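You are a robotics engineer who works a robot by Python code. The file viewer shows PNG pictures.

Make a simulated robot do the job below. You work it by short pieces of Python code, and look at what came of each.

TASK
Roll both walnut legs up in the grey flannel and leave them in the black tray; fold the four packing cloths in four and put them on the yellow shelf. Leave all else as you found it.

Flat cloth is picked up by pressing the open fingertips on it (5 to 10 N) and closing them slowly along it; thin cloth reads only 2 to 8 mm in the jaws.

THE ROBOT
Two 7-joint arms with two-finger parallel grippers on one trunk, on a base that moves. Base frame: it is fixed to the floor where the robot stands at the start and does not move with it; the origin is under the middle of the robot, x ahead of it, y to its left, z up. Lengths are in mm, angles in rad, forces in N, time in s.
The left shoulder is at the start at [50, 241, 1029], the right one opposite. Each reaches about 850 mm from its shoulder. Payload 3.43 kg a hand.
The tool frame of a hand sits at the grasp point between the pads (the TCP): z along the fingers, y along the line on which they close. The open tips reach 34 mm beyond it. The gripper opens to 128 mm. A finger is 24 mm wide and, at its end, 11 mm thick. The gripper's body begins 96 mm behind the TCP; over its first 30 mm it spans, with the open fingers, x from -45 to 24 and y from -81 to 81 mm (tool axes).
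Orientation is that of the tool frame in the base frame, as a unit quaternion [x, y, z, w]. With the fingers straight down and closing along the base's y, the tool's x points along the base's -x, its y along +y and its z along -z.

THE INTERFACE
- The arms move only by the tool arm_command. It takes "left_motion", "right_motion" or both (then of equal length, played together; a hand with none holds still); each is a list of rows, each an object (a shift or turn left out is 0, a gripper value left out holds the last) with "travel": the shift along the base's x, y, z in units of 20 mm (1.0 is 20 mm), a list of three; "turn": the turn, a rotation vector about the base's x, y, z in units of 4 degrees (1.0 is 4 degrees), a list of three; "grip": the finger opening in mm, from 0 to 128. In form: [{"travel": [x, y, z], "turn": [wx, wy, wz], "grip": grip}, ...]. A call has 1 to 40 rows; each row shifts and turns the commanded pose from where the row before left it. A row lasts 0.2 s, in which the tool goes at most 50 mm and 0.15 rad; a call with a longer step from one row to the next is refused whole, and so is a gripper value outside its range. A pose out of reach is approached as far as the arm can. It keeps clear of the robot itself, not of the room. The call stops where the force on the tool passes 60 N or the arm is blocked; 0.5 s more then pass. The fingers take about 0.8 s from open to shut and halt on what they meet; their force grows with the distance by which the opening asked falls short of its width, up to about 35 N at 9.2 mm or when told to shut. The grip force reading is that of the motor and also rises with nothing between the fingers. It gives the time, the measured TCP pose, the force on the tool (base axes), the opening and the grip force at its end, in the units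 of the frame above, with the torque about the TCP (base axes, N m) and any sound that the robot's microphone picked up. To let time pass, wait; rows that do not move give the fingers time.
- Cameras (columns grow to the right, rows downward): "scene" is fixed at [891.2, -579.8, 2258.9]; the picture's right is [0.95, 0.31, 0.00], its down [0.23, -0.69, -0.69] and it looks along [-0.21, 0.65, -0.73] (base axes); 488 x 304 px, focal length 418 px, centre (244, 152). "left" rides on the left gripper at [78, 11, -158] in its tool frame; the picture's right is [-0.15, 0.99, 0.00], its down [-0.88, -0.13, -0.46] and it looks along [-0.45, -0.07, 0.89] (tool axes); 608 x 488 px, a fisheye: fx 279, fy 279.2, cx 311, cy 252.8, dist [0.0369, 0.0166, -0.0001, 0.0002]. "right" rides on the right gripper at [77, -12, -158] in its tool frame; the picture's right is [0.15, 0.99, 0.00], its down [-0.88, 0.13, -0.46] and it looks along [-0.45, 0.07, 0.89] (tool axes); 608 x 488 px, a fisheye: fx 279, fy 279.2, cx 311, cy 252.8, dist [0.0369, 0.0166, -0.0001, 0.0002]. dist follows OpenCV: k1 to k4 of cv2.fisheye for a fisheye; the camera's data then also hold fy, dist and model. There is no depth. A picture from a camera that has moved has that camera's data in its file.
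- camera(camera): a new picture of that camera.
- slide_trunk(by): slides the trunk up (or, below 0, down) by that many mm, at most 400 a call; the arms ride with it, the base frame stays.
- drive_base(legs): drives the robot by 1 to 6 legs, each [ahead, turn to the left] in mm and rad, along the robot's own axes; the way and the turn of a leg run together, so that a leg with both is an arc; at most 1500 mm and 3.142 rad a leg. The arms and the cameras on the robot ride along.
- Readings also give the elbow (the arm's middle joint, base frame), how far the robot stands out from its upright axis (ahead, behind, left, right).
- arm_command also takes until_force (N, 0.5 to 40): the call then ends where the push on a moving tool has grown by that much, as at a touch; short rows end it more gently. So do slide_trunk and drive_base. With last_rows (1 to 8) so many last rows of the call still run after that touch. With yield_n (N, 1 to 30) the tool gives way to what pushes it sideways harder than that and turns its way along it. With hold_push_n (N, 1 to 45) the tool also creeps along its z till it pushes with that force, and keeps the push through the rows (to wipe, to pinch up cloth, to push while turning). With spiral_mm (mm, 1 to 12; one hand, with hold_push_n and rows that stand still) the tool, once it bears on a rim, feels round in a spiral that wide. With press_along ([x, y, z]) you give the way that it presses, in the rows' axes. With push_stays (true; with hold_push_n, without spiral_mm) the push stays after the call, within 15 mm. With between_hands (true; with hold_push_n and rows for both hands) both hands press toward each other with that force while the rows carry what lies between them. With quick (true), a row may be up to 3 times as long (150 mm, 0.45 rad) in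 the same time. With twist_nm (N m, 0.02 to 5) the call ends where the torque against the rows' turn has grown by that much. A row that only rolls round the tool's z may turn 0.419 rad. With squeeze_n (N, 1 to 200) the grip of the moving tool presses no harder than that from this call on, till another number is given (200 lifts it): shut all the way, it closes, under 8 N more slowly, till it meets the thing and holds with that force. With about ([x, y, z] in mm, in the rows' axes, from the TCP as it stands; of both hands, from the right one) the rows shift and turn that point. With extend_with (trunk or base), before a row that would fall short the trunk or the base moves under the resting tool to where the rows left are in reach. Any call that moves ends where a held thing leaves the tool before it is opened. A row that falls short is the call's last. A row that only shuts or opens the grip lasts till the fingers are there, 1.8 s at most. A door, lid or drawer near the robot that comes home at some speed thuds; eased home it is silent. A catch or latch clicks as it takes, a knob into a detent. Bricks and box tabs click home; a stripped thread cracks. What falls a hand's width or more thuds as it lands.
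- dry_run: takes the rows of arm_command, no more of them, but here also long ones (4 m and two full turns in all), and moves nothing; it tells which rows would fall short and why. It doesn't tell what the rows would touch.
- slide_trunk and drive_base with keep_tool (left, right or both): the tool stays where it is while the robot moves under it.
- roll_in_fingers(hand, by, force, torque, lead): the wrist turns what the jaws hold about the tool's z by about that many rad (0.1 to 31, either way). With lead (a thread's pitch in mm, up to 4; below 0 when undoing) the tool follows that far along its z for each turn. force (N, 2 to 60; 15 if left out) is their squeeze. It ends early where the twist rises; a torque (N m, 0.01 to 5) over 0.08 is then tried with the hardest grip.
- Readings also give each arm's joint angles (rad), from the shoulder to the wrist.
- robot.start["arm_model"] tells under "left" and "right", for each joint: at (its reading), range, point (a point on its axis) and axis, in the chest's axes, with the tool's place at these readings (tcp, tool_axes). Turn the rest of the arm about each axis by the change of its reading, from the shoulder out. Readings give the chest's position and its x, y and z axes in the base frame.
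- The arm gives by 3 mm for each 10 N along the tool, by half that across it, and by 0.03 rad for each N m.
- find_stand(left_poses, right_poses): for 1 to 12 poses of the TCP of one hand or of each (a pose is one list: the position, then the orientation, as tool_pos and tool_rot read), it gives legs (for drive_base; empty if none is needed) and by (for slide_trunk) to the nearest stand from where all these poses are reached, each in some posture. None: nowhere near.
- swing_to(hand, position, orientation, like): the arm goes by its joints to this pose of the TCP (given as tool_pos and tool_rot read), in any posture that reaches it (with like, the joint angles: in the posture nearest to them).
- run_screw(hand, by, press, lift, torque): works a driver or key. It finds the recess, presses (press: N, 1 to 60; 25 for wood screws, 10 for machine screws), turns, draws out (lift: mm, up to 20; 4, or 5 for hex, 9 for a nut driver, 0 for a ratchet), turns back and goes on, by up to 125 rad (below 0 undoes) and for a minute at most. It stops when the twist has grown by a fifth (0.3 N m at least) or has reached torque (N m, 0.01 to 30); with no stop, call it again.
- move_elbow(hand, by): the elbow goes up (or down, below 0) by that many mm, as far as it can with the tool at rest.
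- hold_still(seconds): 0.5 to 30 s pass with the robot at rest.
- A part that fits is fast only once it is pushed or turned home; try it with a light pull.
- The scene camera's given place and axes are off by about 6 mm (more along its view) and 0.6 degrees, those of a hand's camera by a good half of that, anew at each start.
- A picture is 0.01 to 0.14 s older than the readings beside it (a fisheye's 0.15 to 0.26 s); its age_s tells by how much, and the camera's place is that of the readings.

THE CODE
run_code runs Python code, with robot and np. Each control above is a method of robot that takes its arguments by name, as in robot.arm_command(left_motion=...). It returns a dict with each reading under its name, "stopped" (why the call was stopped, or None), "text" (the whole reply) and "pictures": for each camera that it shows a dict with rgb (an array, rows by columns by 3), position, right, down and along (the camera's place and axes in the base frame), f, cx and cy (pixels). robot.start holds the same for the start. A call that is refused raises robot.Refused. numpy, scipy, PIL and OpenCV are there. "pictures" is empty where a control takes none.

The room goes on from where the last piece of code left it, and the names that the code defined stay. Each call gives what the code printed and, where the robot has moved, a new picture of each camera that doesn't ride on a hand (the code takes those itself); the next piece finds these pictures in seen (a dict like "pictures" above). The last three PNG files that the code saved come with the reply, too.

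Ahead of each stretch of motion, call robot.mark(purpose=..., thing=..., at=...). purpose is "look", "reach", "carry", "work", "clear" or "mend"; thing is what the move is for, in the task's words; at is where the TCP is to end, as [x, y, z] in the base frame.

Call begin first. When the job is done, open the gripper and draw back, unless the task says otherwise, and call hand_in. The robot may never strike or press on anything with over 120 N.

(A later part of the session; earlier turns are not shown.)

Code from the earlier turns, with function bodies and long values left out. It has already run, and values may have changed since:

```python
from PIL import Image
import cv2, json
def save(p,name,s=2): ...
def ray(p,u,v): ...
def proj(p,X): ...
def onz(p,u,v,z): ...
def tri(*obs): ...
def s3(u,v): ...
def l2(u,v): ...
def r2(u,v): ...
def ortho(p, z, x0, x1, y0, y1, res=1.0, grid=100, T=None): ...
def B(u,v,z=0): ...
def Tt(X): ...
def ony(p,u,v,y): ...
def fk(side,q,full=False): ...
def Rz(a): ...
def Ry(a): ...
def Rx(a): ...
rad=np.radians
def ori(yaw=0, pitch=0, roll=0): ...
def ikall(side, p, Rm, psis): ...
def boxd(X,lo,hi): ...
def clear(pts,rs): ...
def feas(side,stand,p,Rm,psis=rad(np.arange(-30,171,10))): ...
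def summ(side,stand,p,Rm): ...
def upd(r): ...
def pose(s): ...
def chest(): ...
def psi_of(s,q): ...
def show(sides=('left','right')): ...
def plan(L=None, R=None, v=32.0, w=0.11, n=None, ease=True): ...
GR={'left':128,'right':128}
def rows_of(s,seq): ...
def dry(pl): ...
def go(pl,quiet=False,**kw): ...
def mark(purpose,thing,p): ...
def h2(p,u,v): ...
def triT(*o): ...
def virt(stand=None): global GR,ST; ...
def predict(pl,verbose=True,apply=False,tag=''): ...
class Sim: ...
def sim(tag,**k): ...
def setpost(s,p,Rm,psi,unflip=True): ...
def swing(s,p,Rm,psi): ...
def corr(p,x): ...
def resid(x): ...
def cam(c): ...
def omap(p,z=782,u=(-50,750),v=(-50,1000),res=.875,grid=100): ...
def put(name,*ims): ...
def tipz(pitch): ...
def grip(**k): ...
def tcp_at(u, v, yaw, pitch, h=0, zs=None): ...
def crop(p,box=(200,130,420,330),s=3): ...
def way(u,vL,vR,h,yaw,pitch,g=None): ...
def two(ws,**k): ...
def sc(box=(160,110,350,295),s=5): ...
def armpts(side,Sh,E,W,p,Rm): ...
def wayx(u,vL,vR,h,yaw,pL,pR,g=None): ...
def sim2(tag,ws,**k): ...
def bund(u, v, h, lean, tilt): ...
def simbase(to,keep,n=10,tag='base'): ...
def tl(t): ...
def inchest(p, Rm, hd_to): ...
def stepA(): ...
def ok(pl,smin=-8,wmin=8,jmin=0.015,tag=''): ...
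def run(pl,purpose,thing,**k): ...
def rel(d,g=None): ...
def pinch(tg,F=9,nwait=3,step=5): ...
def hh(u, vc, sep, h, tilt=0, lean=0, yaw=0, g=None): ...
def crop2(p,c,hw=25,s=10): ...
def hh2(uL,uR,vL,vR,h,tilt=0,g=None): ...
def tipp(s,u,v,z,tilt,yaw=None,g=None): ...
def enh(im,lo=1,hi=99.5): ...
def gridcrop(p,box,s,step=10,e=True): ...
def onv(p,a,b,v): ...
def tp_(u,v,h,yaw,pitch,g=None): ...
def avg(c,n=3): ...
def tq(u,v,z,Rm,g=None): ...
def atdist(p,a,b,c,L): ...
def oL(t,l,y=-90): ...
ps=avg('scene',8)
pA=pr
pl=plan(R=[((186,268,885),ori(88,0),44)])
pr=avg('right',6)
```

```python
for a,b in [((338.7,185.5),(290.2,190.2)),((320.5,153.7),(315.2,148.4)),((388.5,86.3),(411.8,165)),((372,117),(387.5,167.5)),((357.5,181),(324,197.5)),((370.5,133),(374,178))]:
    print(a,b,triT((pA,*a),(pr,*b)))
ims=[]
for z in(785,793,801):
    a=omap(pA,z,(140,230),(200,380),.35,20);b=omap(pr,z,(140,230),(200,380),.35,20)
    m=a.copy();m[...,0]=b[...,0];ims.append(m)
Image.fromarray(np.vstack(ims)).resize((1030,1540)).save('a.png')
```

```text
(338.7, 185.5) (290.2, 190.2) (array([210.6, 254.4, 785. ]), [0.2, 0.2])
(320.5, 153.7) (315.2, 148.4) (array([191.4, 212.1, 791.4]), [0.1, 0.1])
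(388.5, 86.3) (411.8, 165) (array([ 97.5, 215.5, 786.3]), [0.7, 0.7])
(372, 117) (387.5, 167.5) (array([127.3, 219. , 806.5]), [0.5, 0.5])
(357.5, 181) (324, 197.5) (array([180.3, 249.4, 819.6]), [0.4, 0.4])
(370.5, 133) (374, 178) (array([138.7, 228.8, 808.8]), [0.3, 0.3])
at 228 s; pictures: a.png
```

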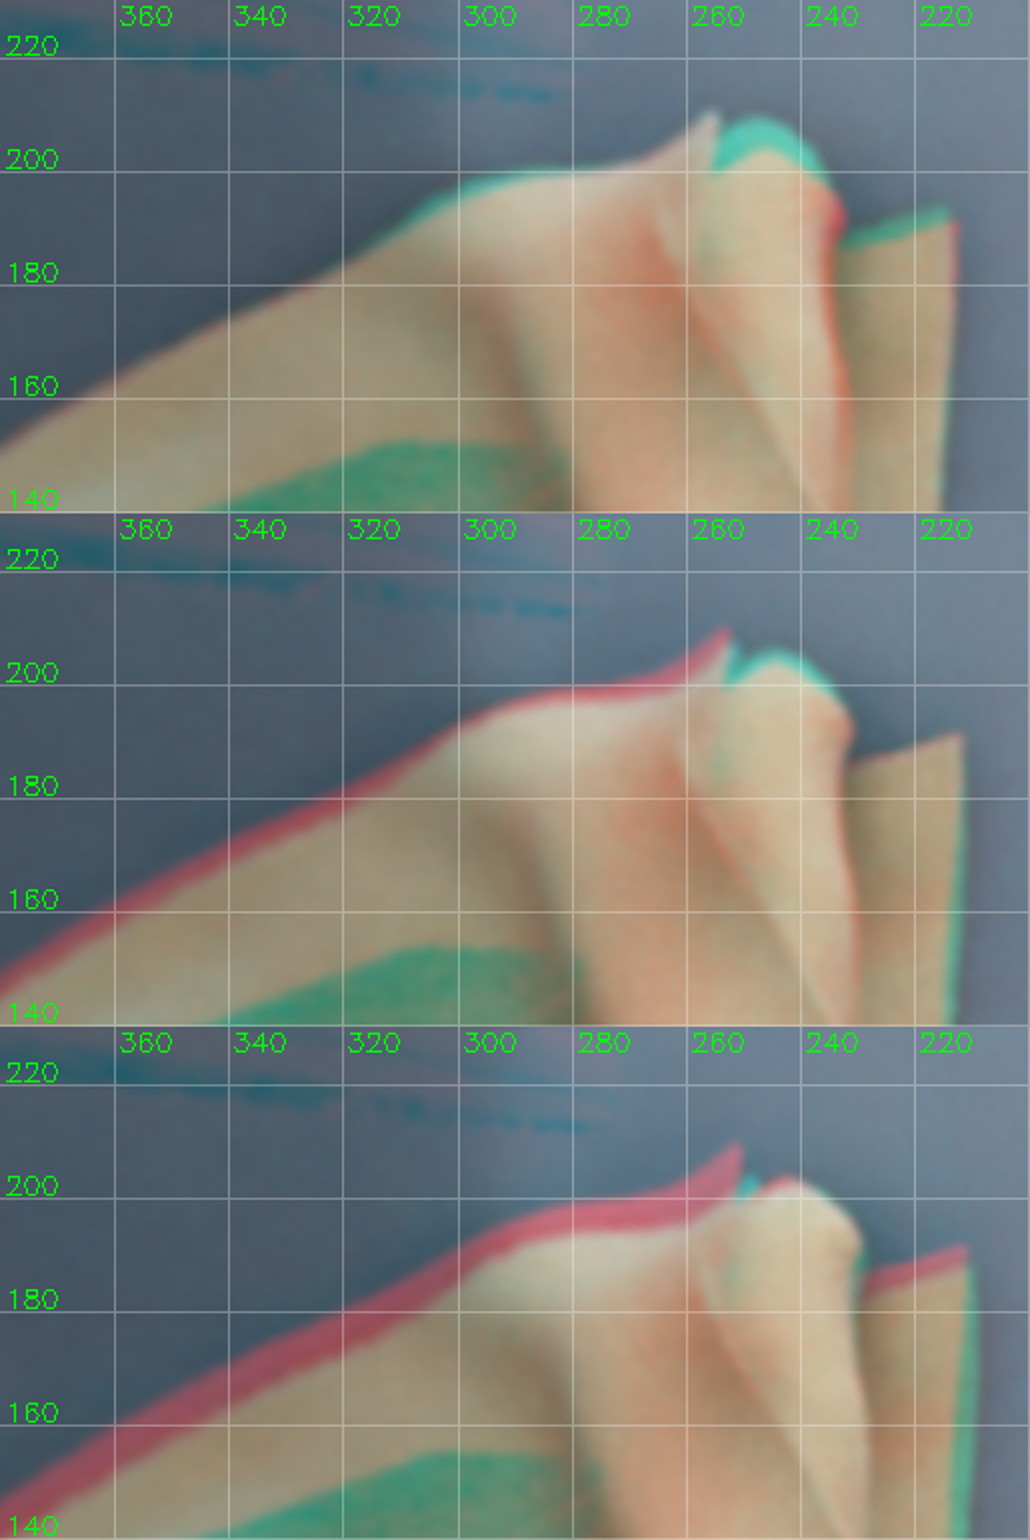

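```python
pr=avg('right',12)
def hi(p,box,s,lo=None):
    im=crop(p,box,s).astype(float);g=im@[.4,.5,.1];m=im[...,0]>im[...,2]+5
    a,b=np.percentile(g[m],[3,99.7]);g=np.clip((g-a)/(b-a),0,1)*255
    o=np.dstack([g]*3).astype(np.uint8).copy()
    for x in range(-(-box[0]//10)*10,box[2],10):cv2.putText(o,str(x),((x-box[0])*s,12),0,.4,(255,0,0),1);cv2.line(o,((x-box[0])*s+s//2,14),((x-box[0])*s+s//2,24),(255,0,0),1)
    for y in range(-(-box[1]//10)*10,box[3],10):cv2.putText(o,str(y),(0,(y-box[1])*s+s//2+4),0,.4,(255,0,0),1);cv2.line(o,(28,(y-box[1])*s+s//2),(38,(y-box[1])*s+s//2),(255,0,0),1)
    return o
put('a.png',hi(pr,(280,155,400,250),9))
put('b.png',hi(pA,(322,110,412,210),10))
```

```text
at 228 s; pictures: a.png, b.png
```

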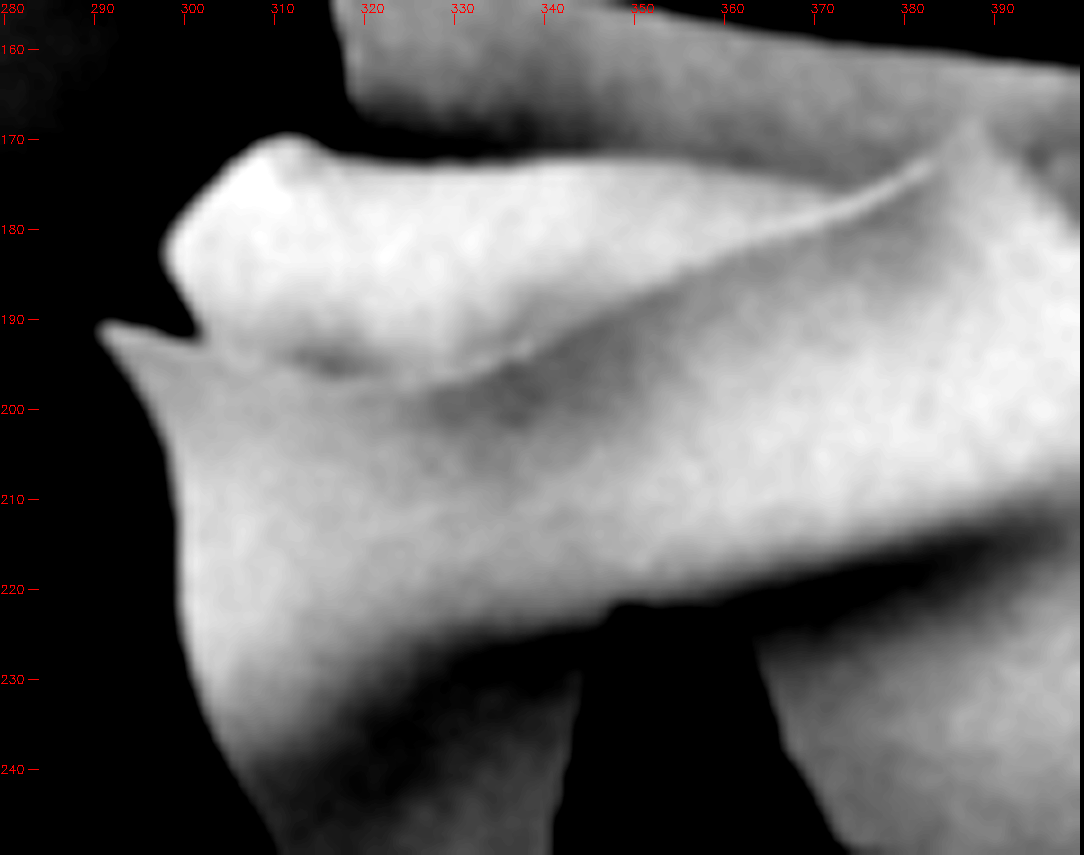

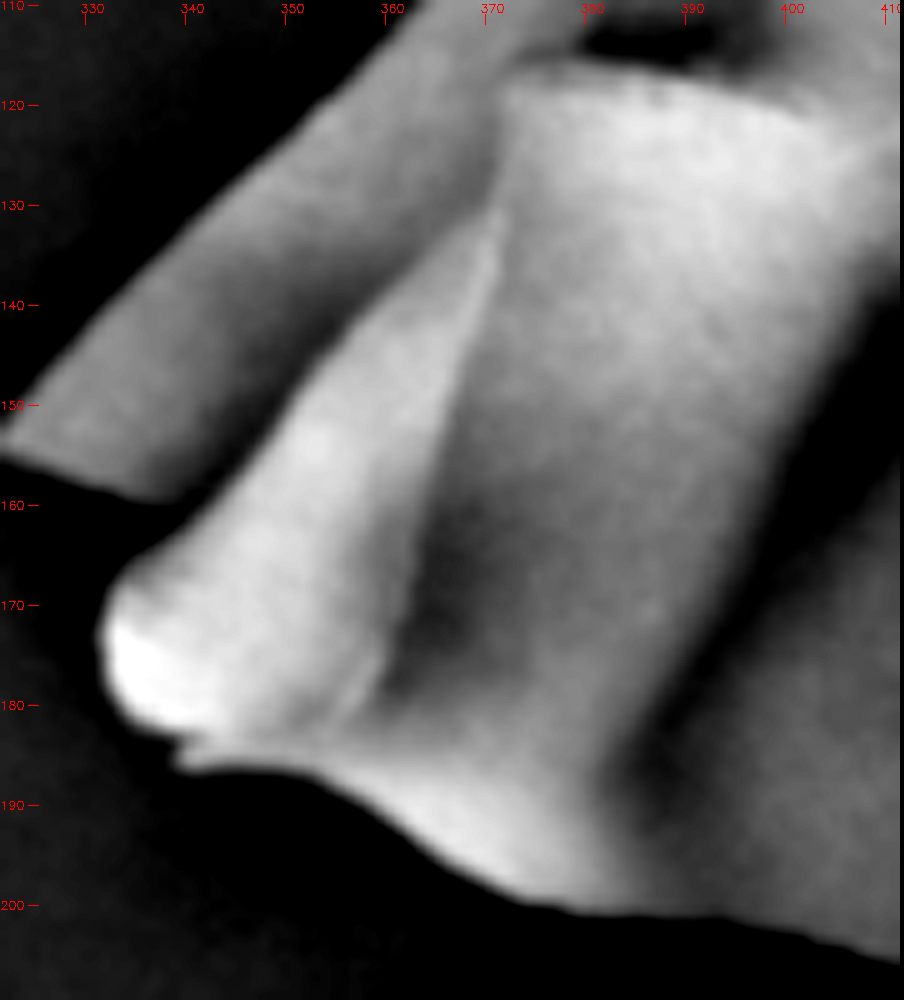

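```python
def curve3(p1,c1,p2,c2,zs=np.arange(780,845,1.)):
    c2=np.array(c2,float);t=np.linspace(0,len(c2)-1,400);c2=np.c_[np.interp(t,np.arange(len(c2)),c2[:,0]),np.interp(t,np.arange(len(c2)),c2[:,1])]
    for a in c1:
        d=[]
        for z in zs:
            X=onz(p1,*a,z);q=np.array(proj(p2,X)).ravel()[:2];d.append(np.linalg.norm(c2-q,axis=1).min())
        d=np.array(d);i=d.argmin();g=zs[d<d[i]+.8];print(a,Tt(onz(p1,*a,zs[i])).round(0),'e%.1f'%d[i],g.min(),g.max())
curve3(pr,[(290.5,190.5),(301,192.5),(310,196),(316,197.5),(324,197.5),(332,196),(340,192),(350,187),(360,182.5),(372,178),(382,173),(387.5,168)],pA,[(339,185),(345,184.5),(352,183.5),(356,180),(359,175),(361.5,167),(364,156),(367,146),(370.5,135),(372,125),(372,117)])
print('far hem')
curve3(pr,[(296,199),(298.5,208),(299,220),(301,231),(306,242),(311,251),(320,275)],pA,[(339,186),(352,187),(358,190),(366,196),(374,199.5),(382,201),(395,201.5),(412,206),(440,213)])
print('lobe')
curve3(pr,[(300,188),(297.5,183),(301,176),(307,171),(312,169.5),(320,172),(340,172),(360,173)],pA,[(343,183.5),(336,182),(332.5,178),(331.3,172),(333,166.5),(340,161),(347,153),(353,144),(362,137),(370,130)])
```

```text
(290.5, 190.5) [210. 255. 783.] e0.0 781.0 785.0
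(301, 192.5) [200. 252. 799.] e0.1 796.0 801.0
(310, 196) [192. 252. 807.] e0.1 805.0 809.0
(316, 197.5) [187. 253. 809.] e0.1 805.0 814.0
(324, 197.5) [179. 253. 805.] e0.1 783.0 818.0
(332, 196) [174. 247. 820.] e0.8 801.0 832.0
(340, 192) [171. 238. 841.] e0.0 808.0 844.0
(350, 187) [159. 239. 814.] e0.1 796.0 825.0
(360, 182.5) [149. 236. 801.] e0.1 780.0 821.0
(372, 178) [139. 230. 805.] e0.0 797.0 818.0
(382, 173) [132. 224. 808.] e0.1 803.0 814.0
(387.5, 168) [127. 219. 806.] e0.7 804.0 810.0
far hem
(296, 199) [204. 262. 787.] e0.1 785.0 789.0
(298.5, 208) [201. 271. 786.] e0.1 784.0 788.0
(299, 220) [199. 283. 788.] e0.0 786.0 790.0
(301, 231) [196. 294. 789.] e0.2 787.0 792.0
(306, 242) [190. 305. 789.] e0.1 786.0 791.0
(311, 251) [184. 317. 786.] e0.1 783.0 788.0
(320, 275) [171. 346. 783.] e0.1 780.0 785.0
lobe
(300, 188) [201. 248. 798.] e0.1 796.0 800.0
(297.5, 183) [204. 244. 797.] e0.1 795.0 799.0
(301, 176) [201. 237. 800.] e0.1 796.0 802.0
(307, 171) [197. 231. 803.] e0.0 780.0 806.0
(312, 169.5) [193. 228. 813.] e0.0 789.0 816.0
(320, 172) [185. 233. 790.] e0.1 785.0 837.0
(340, 172) [166. 231. 791.] e0.1 783.0 800.0
(360, 173) [150. 228. 802.] e0.1 798.0 805.0
at 228 s; pictures: none, as the robot has not moved
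```

```python
pl=plan(R=[((187,267,832),ori(88,0),37)],v=18)
run(pl,'reach','cream packing cloth',quiet=True)
pB=cam('right')
upd(robot.arm_command(right_motion=[{'grip':g} for g in(30.,22.,14.,0.)]+[{}]));GR['right']=0;show(('right',))
pr=avg('right',4)
put('a.png',crop(pB,(240,130,440,300),3),crop(pr,(240,130,440,300),3))
```

```text
n5 R w596 s67 t128 b66 j6:0.47 e0 D497 psi78 | gap130
 dry: every row is in reach
t 231.9 stopped None chest [-258.  306. 1232.] hd -6.1 out [510.0, 280.0, 560.0, 320.0]
  right [186.4 267.3 832. ] z [ 0. -0. -1.] y [-1.    0.03 -0.  ] w 2.9 gf 35.2 F [ 0.8 -0.7  0.8] elb [  46.    5. 1110.] psi 77 q [ 1.17  0.15 -1.56  1.38  1.18 -1.45 -0.39]
  >> ["right joints allow a turn about the tool's z of: [4.014, -2.618]", 'stops so far: 2']
at 232 s; pictures: scene, a.png
```

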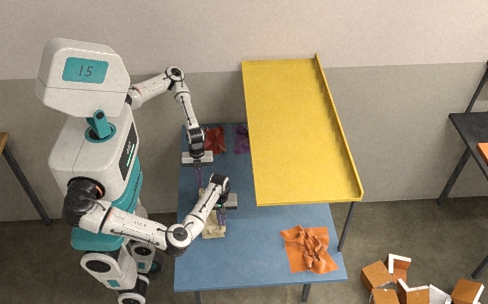

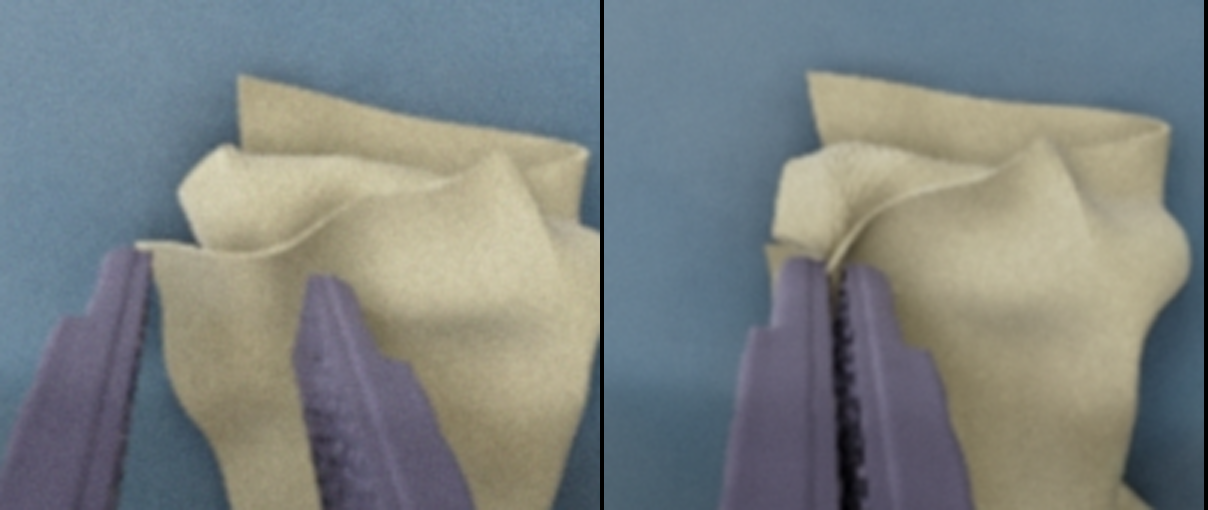

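```python
pL,RL=pose('left');pR,RR=pose('right')
ws=[((pL+[0,0,8],RL,0),(pR+[-1,0,12],RR,0)),
    hh2(108,160,460,260,90),
    hh(120,355,205,170)]
pl=two(ws,v=[8,24,30])
run(pl,'work','cream packing cloth')
put('a.png',sc((160,110,300,270),6))
put('b.png',crop(cam('left'),(150,100,480,340),2),crop(cam('right'),(150,100,480,340),2))
```

```text
n9 L w63 s101 t143 b104 j4:0.31 e0 D320 psi89 | R w596 s79 t130 b66 j6:0.26 e0 D495 psi76 | gap100
 dry: every row is in reach
t 234.2 stopped None chest [-258.  306. 1232.] hd -6.1 out [450.0, 280.0, 530.0, 360.0]
  left [120.2 457.5 985.6] z [ 0.  0. -1.] y [ 1. -0.  0.] w 1.8 gf 8.4 F [ 0.5 -1.3 -0.9] elb [  47.  749. 1224.] psi 90 q [ 1.53  0.91 -1.57  2.19  1.54 -1.57 -0.18]
  right [120.6 252.  985.5] z [-0. -0. -1.] y [-1.  0.  0.] w 2.9 gf 35.5 F [ 0.7  0.1 -1.3] elb [  55.  -37. 1174.] psi 77 q [ 1.37  0.28 -1.39  1.83  1.41 -1.74 -0.15]
  >> ["left joints allow a turn about the tool's z of: [2.793, -3.142]", "right joints allow a turn about the tool's z of: [3.142, -2.793]", 'stops so far: 2']
at 235 s; pictures: scene, a.png, b.png
```

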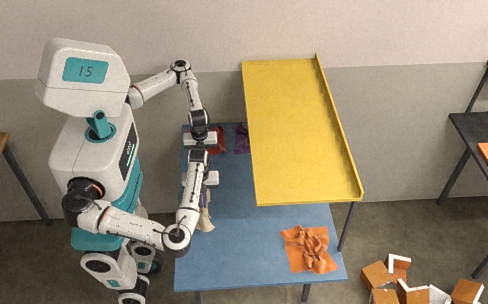

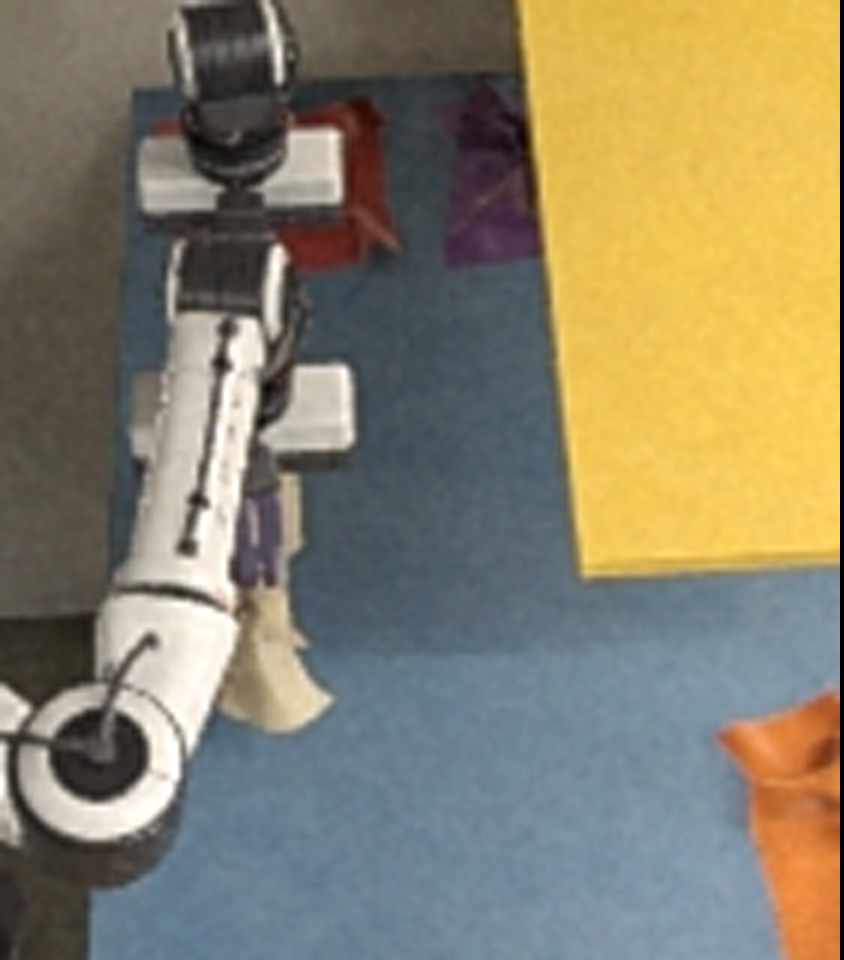

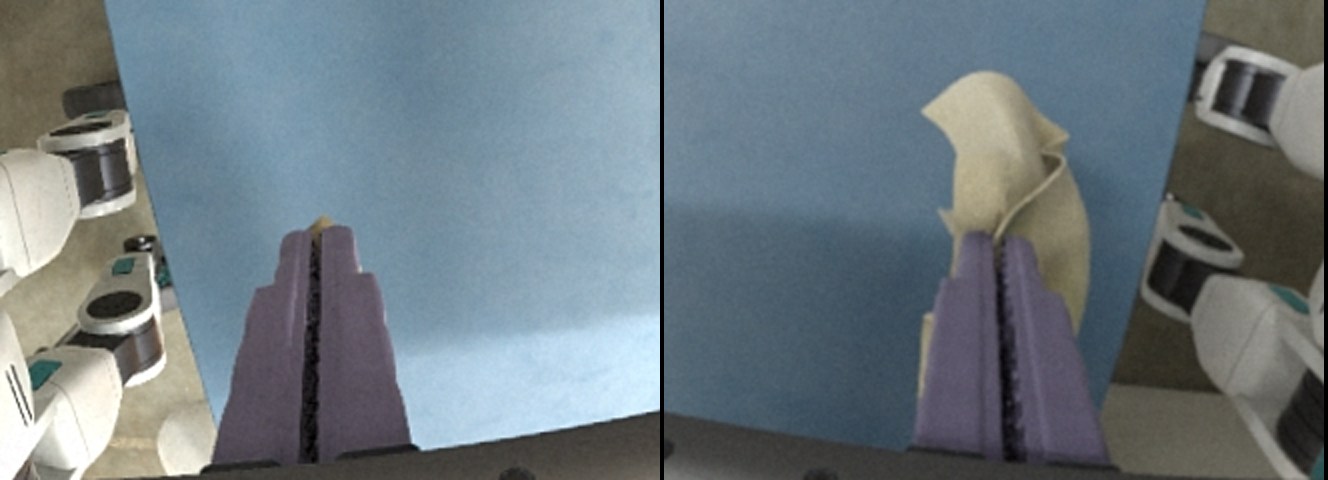

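```python
pr=avg('right',6);ps=avg('scene',6)
put('a.png',gridcrop(pr,(260,120,380,300),6),gridcrop(ps,(185,180,230,240),16,5))
print(triT((pr,280.5,155.5),(ps,215.2,226.2)),triT((pr,289,204),(ps,211,217.5)))
```

```text
(array([161.1, 210.7, 866.4]), [1.3, 1.3]) (array([146. , 264.4, 850.7]), [0.0, 0.0])
at 236 s; pictures: a.png
```

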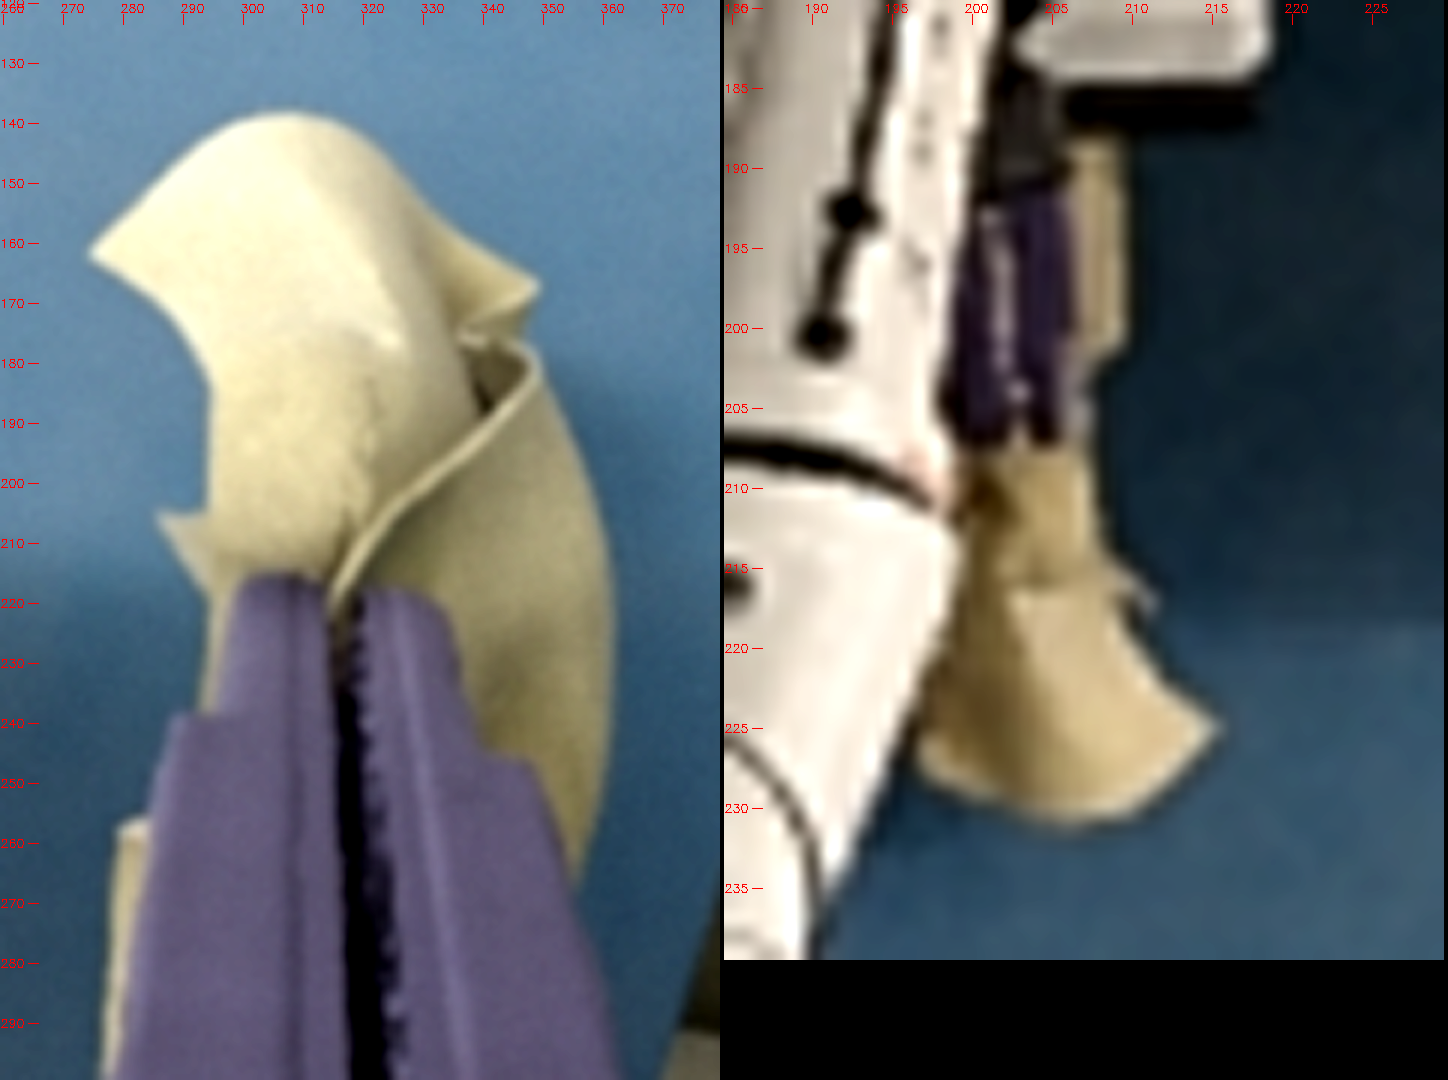

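```python
print(triT((pr,274.3,161.5),(ps,215.5,225)),triT((pr,285.5,204.5),(ps,211.5,217.3)),triT((pr,279,256.5),(ps,209.3,201.3)))
def arcway(hA=345,vA=440,uA=130,ang=76,pR=65,pL=0,sep=205):
    ws=[]
    for f in(.33,.66,1):
        a=rad(ang*f);A=np.array([120+(uA-120)*f,457.5+(vA-457.5)*f,170+(hA-170)*f])
        E=A-sep*np.array([0,np.cos(a),np.sin(a)])
        ws.append((tp_(*A,-90,pL*f),tp_(*E,90,pR*f)))
    return ws
for kw in[dict(),dict(pL=25),dict(vA=400,pL=25,pR=70),dict(vA=400,pL=0,pR=70)]:
    predict(two(arcway(**kw),v=30),tag=str(kw))
```

```text
(array([164.5, 217. , 866.4]), [0.8, 0.8]) (array([148.9, 265.1, 851.3]), [0.9, 0.9]) (array([145.5, 288.3, 929.1]), [1.4, 1.4])
 {}       n12 L w97 s91 t289 b117 j6:0.14 e0 D367 psi86 | R w618 s101 t125 b90 j6:0.31 e0 D419 psi57 | gap111
 {'pL': 25} n12 L w49 s91 t289 b118 j4:0.31 e0 D343 psi79 | R w618 s101 t125 b90 j6:0.31 e0 D419 psi57 | gap116
 {'vA': 400, 'pL': 25, 'pR': 70} n13 L w72 s91 t288 b117 j4:0.32 e0 D343 psi80 | R w624 s101 t106 b91 j6:0.30 e0 D423 psi58 | gap117
 {'vA': 400, 'pL': 0, 'pR': 70} n13 L w98 s91 t288 b117 j6:0.16 e0 D380 psi88 | R w624 s101 t106 b91 j6:0.30 e0 D423 psi58 | gap113
at 236 s; pictures: none, as the robot has not moved
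```

```python
pl=two(arcway(vA=410,pL=12,pR=68),v=32)
run(pl,'mend','cream packing cloth')
pr=avg('right',4);ps=avg('scene',4)
put('a.png',crop(ps,(160,110,300,270),6))
put('b.png',crop(pr,(130,20,500,340),3))
```

```text
n13 L w96 s91 t288 b117 j6:0.31 e0 D358 psi83 | R w623 s101 t114 b91 j6:0.30 e0 D420 psi58 | gap114
 dry: every row is in reach
t 238.7 stopped stopped in row 13 (left hand): the held thing left the tool; the commanded pose is now the measured one chest [-258.  306. 1232.] hd -6.1 out [460.0, 280.0, 530.0, 460.0]
  left [ 130.1  417.7 1158.8] z [ 0.   -0.21 -0.98] y [ 1. -0.  0.] w 0.0 gf 0.0 F [-0.9 -0.3  0.5] elb [  51.  738. 1284.] psi 82 q [ 1.78  0.86 -1.28  2.02  1.96 -1.7  -0.21]
  right [130.4 328.5 939.5] z [ 0.01  0.93 -0.37] y [-1.    0.01 -0.  ] w 2.9 gf 35.5 F [ 0.8 -2.  -0.4] elb [ -78. -109. 1024.] psi 58 q [ 0.66  0.57 -1.05  1.76  1.8  -0.82 -1.09]
  >> ["left joints allow a turn about the tool's z of: [2.793, -3.316]", "right joints allow a turn about the tool's z of: [4.712, -1.92]", 'stops so far: 2', 'stopped in row 13 (left hand): the held thing left the tool; the commanded pose is now the measured one']
Traceback (most recent call last):
  File "code105", line 2, in <module>
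    run(pl,'mend','cream packing cloth')
    ~~~^^^^^^^^^^^^^^^^^^^^^^^^^^^^^^^^^
  File "code56", line 15, in run
    if r['stopped'] and 'until_force' not in k:raise SystemExit('stopped')
                                               ^^^^^^^^^^^^^^^^^^^^^^^^^^^
SystemExit: stopped
at 239 s; pictures: scene
```

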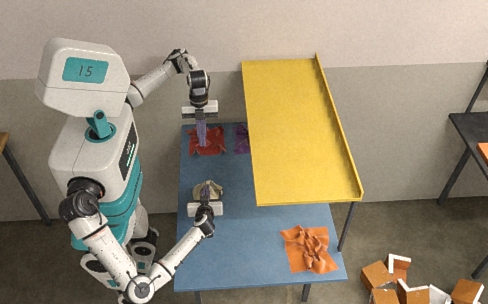

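```python
pr=avg('right',4);ps=avg('scene',4);pl_=avg('left',4)
put('a.png',gridcrop(ps,(175,160,245,230),14))
put('b.png',crop(pr,(130,20,500,340),3))
put('c.png',crop(pl_,(130,20,500,340),3))
```

```text
at 240 s; pictures: a.png, b.png, c.png
```

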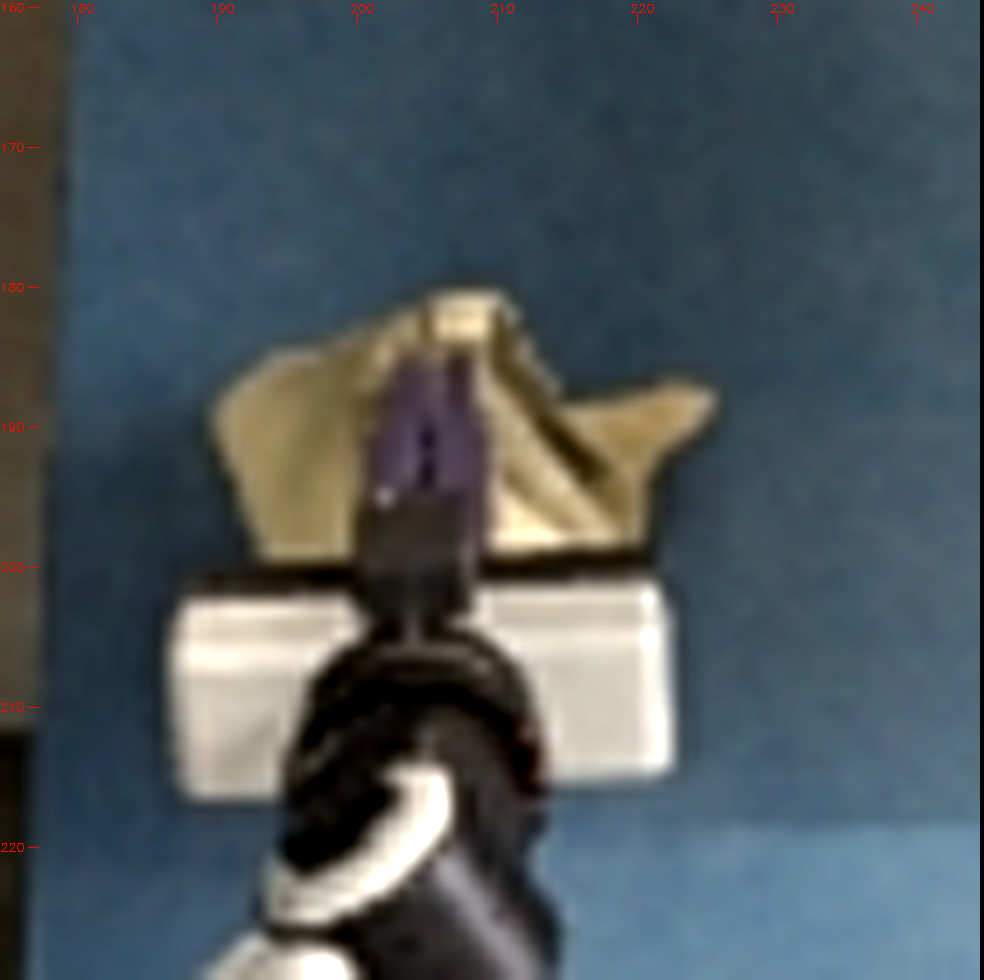

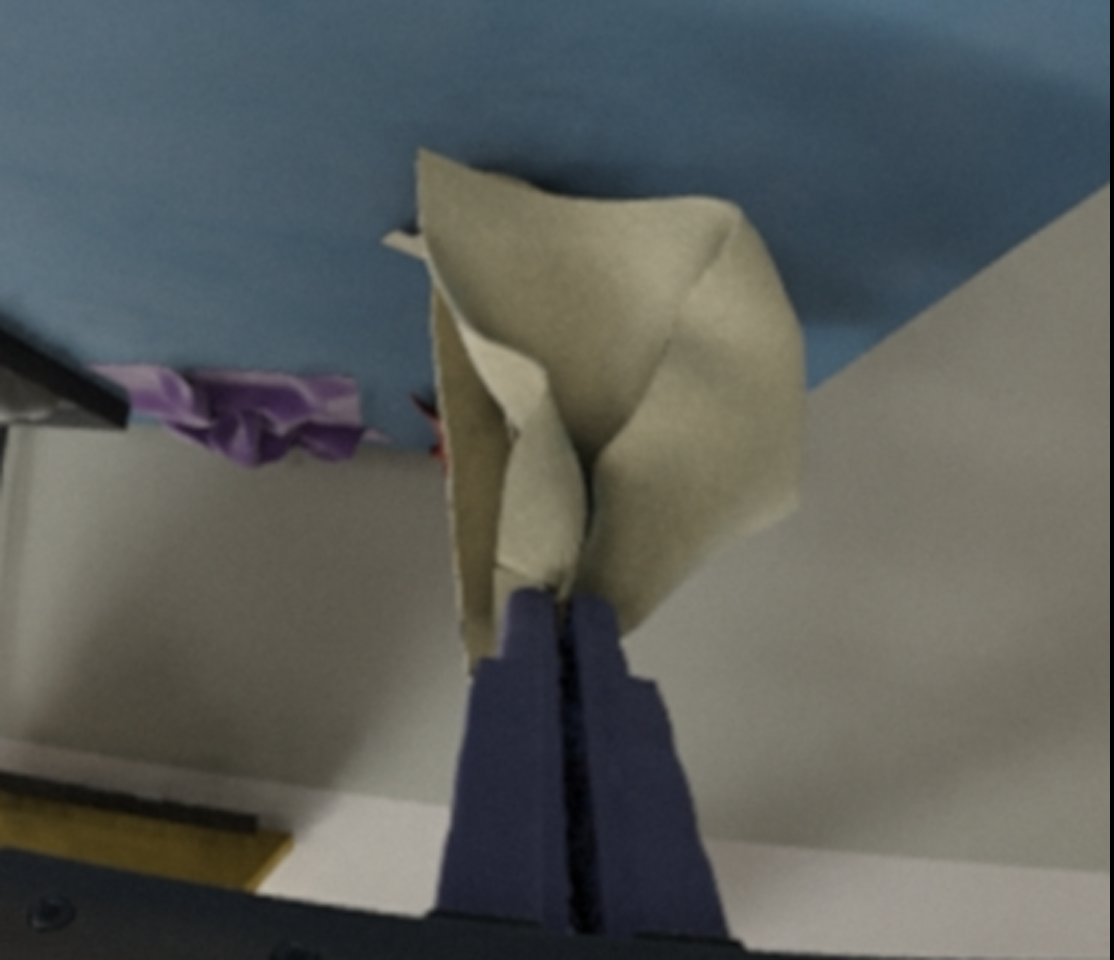

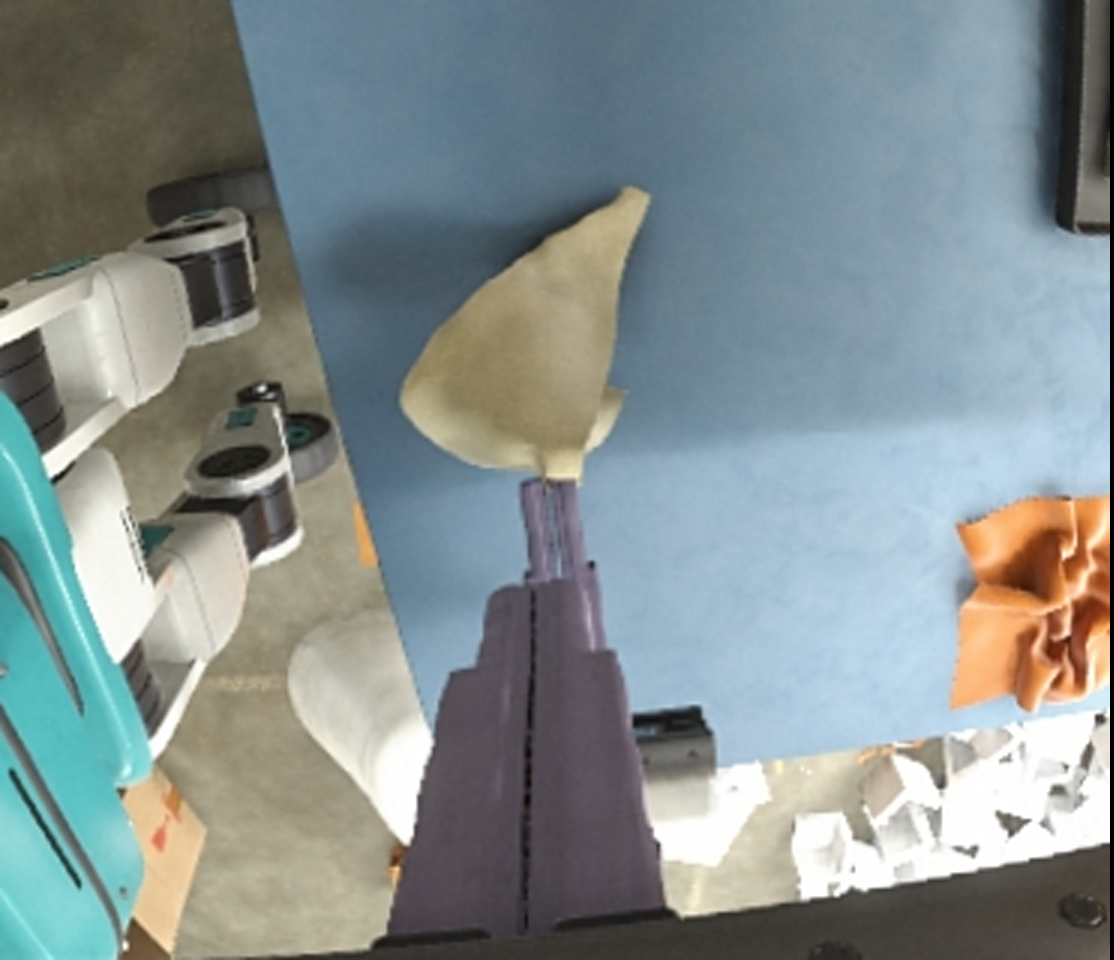

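```python
pl_=avg('left',8);pr=avg('right',8)
put('a.png',omap(pl_,785,(20,260),(300,540),.3,20),gridcrop(pl_,(250,70,360,190),7))
put('b.png',gridcrop(pr,(245,55,410,250),5))
print(triT((pl_,346.5,85),(pr,257.5,100)),triT((pl_,338.5,151),(pr,270,70)),triT((pl_,263.5,152),(pr,397,188)))
```

```text
(array([212.3, 468.7, 780. ]), [0.6, 0.6]) (array([182.6, 354.6, 804.7]), [0.9, 0.9]) (array([ 59.6, 397.1, 876.7]), [1.3, 1.3])
at 240 s; pictures: a.png, b.png
```

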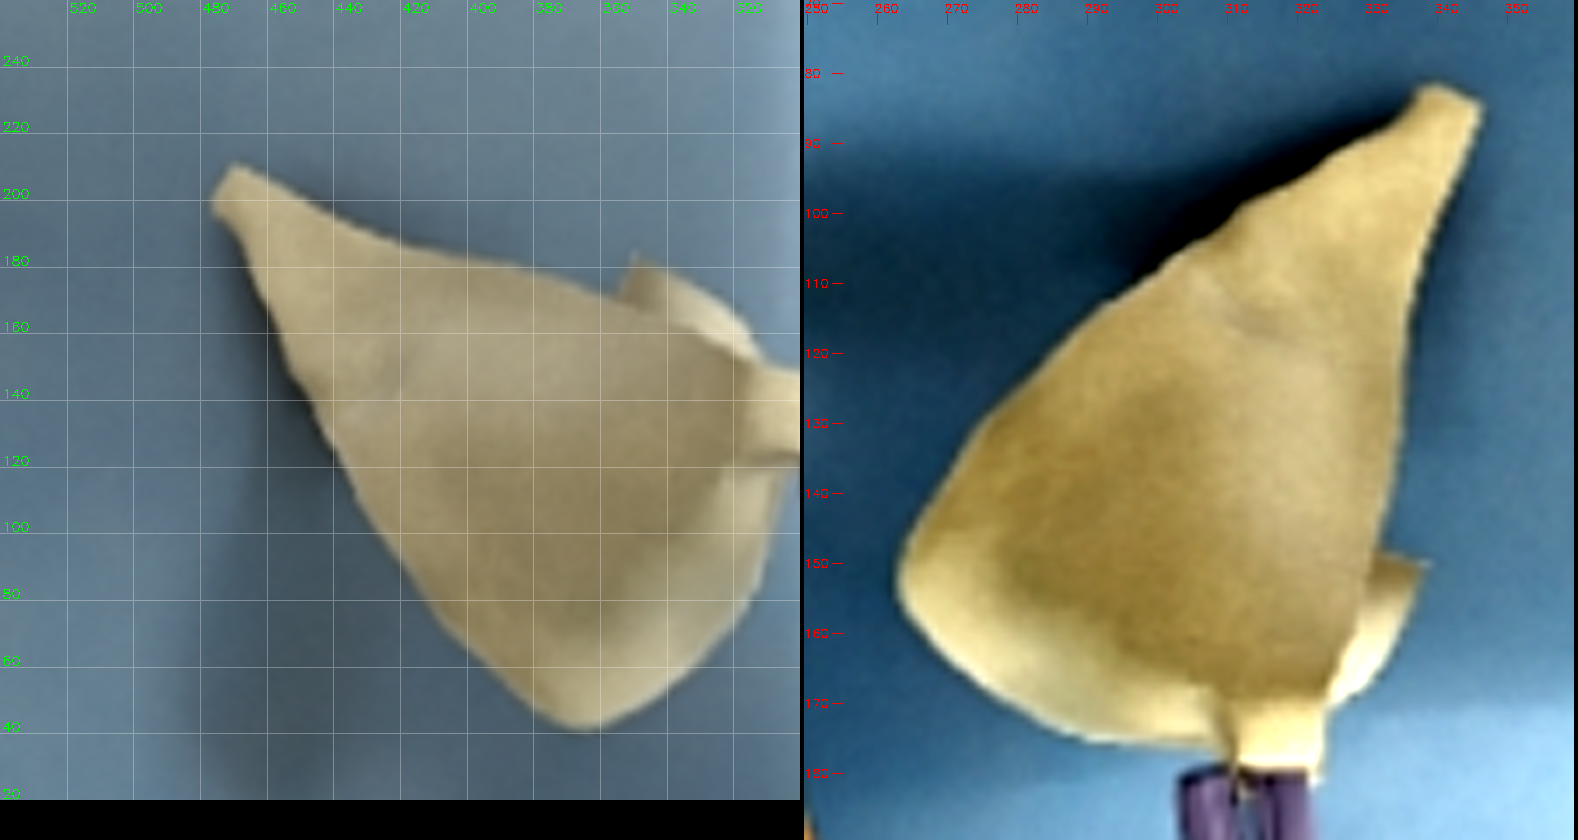

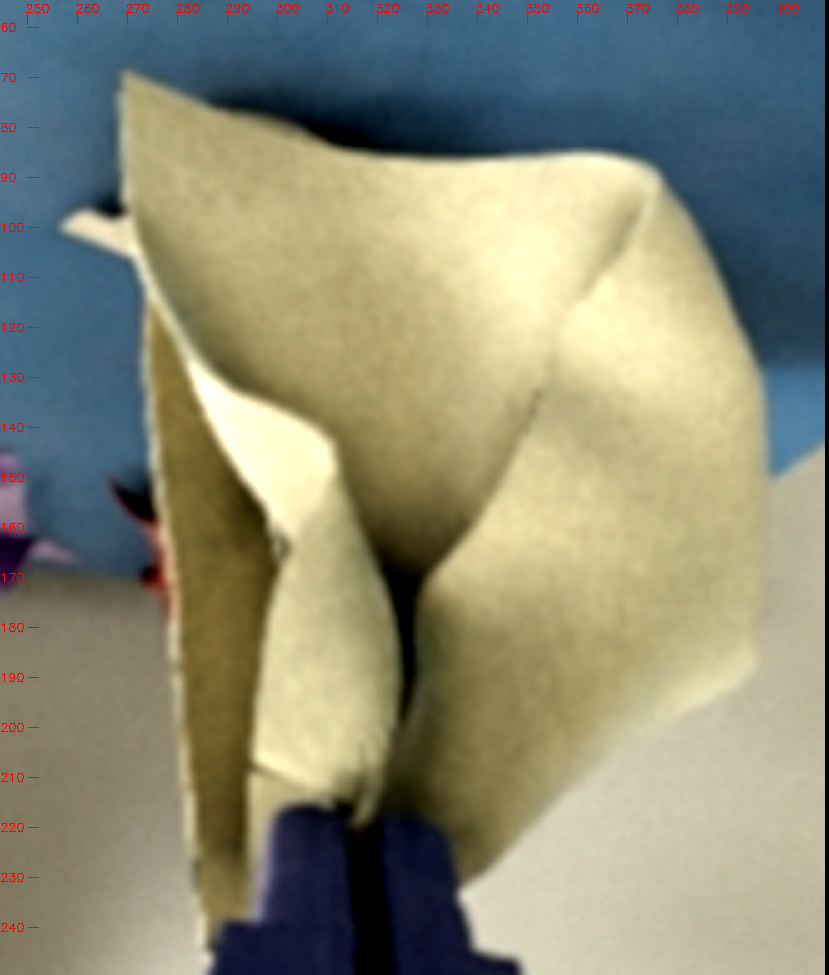

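```python
GR['left']=0
pl=plan(L=[((178,470,1000),ori(-115,4),44),((187,452,862),ori(-128,0),44)],v=[42,34])
run(pl,'mend','cream packing cloth')
pl_=avg('left',5);pr=avg('right',3)
put('a.png',omap(pl_,786,(100,260),(360,520),.2,20),crop(pr,(200,50,400,250),4))
```

```text
n10 L w90 s46 t158 b133 j6:0.32 e0 D403 psi90 | gap117
 dry: every row is in reach
t 242.9 stopped None chest [-258.  306. 1232.] hd -6.1 out [500.0, 280.0, 510.0, 460.0]
  left [186.4 451.3 864.1] z [-0.  0. -1.] y [ 0.79 -0.61 -0.  ] w 44.3 gf 0.1 F [ 2.2  0.3 -1.3] elb [  63.  717. 1165.] psi 90 q [ 1.29  0.77 -1.64  1.84  1.3  -1.37 -1.03]
  >> ["left joints allow a turn about the tool's z of: [1.92, -4.363]", 'stops so far: 2']
at 243 s; pictures: scene, a.png
```

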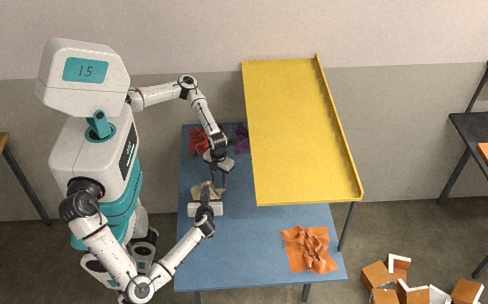

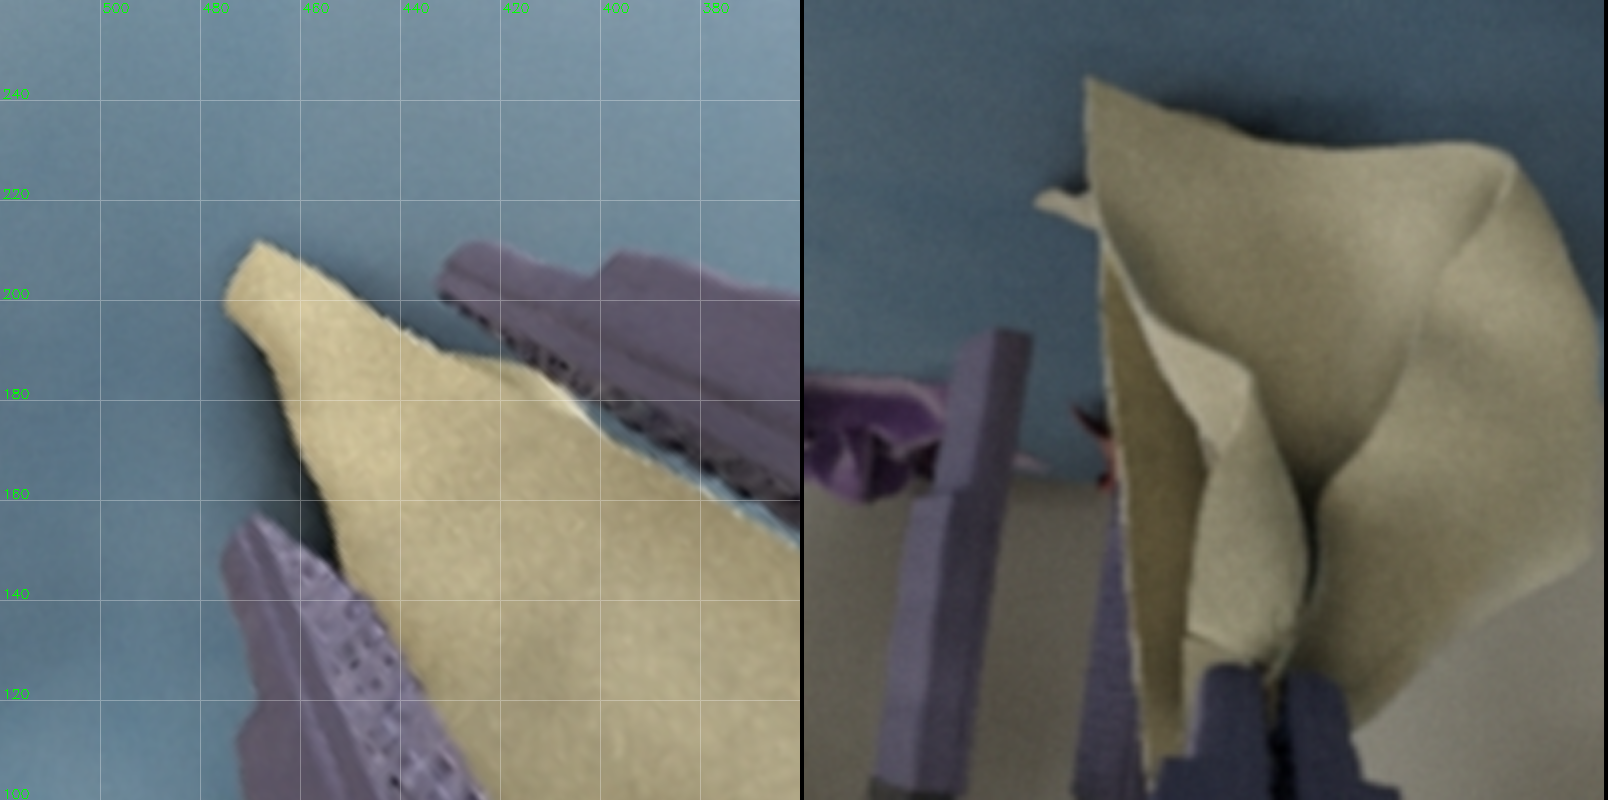

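```python
run(plan(L=[((188,452,824),ori(-128,0),44)],v=20),'mend','cream packing cloth',quiet=True)
pinch({'left':(188,452,816)},F=8)
pl_=cam('left');pr=cam('right')
put('a.png',crop(pl_,(220,130,420,300),4),crop(pr,(200,50,400,250),4))
```

```text
n4 L w129 s74 t120 b136 j6:0.65 e0 D418 psi91 | gap117
 dry: every row is in reach
t 249.0 stopped None chest [-259.  305. 1232.] hd -6.1 out [500.0, 280.0, 500.0, 460.0]
  left [188.5 451.4 814.1] z [ 0. -0. -1.] y [ 0.79 -0.61  0.01] w 2.9 gf 35.3 F [ 1.  -1.   6.8] elb [  61.  710. 1142.] psi 91 q [ 1.2   0.74 -1.67  1.74  1.22 -1.28 -1.05]
  >> ["left joints allow a turn about the tool's z of: [1.92, -4.189]", 'stops so far: 2']
at 249 s; pictures: scene, a.png
```

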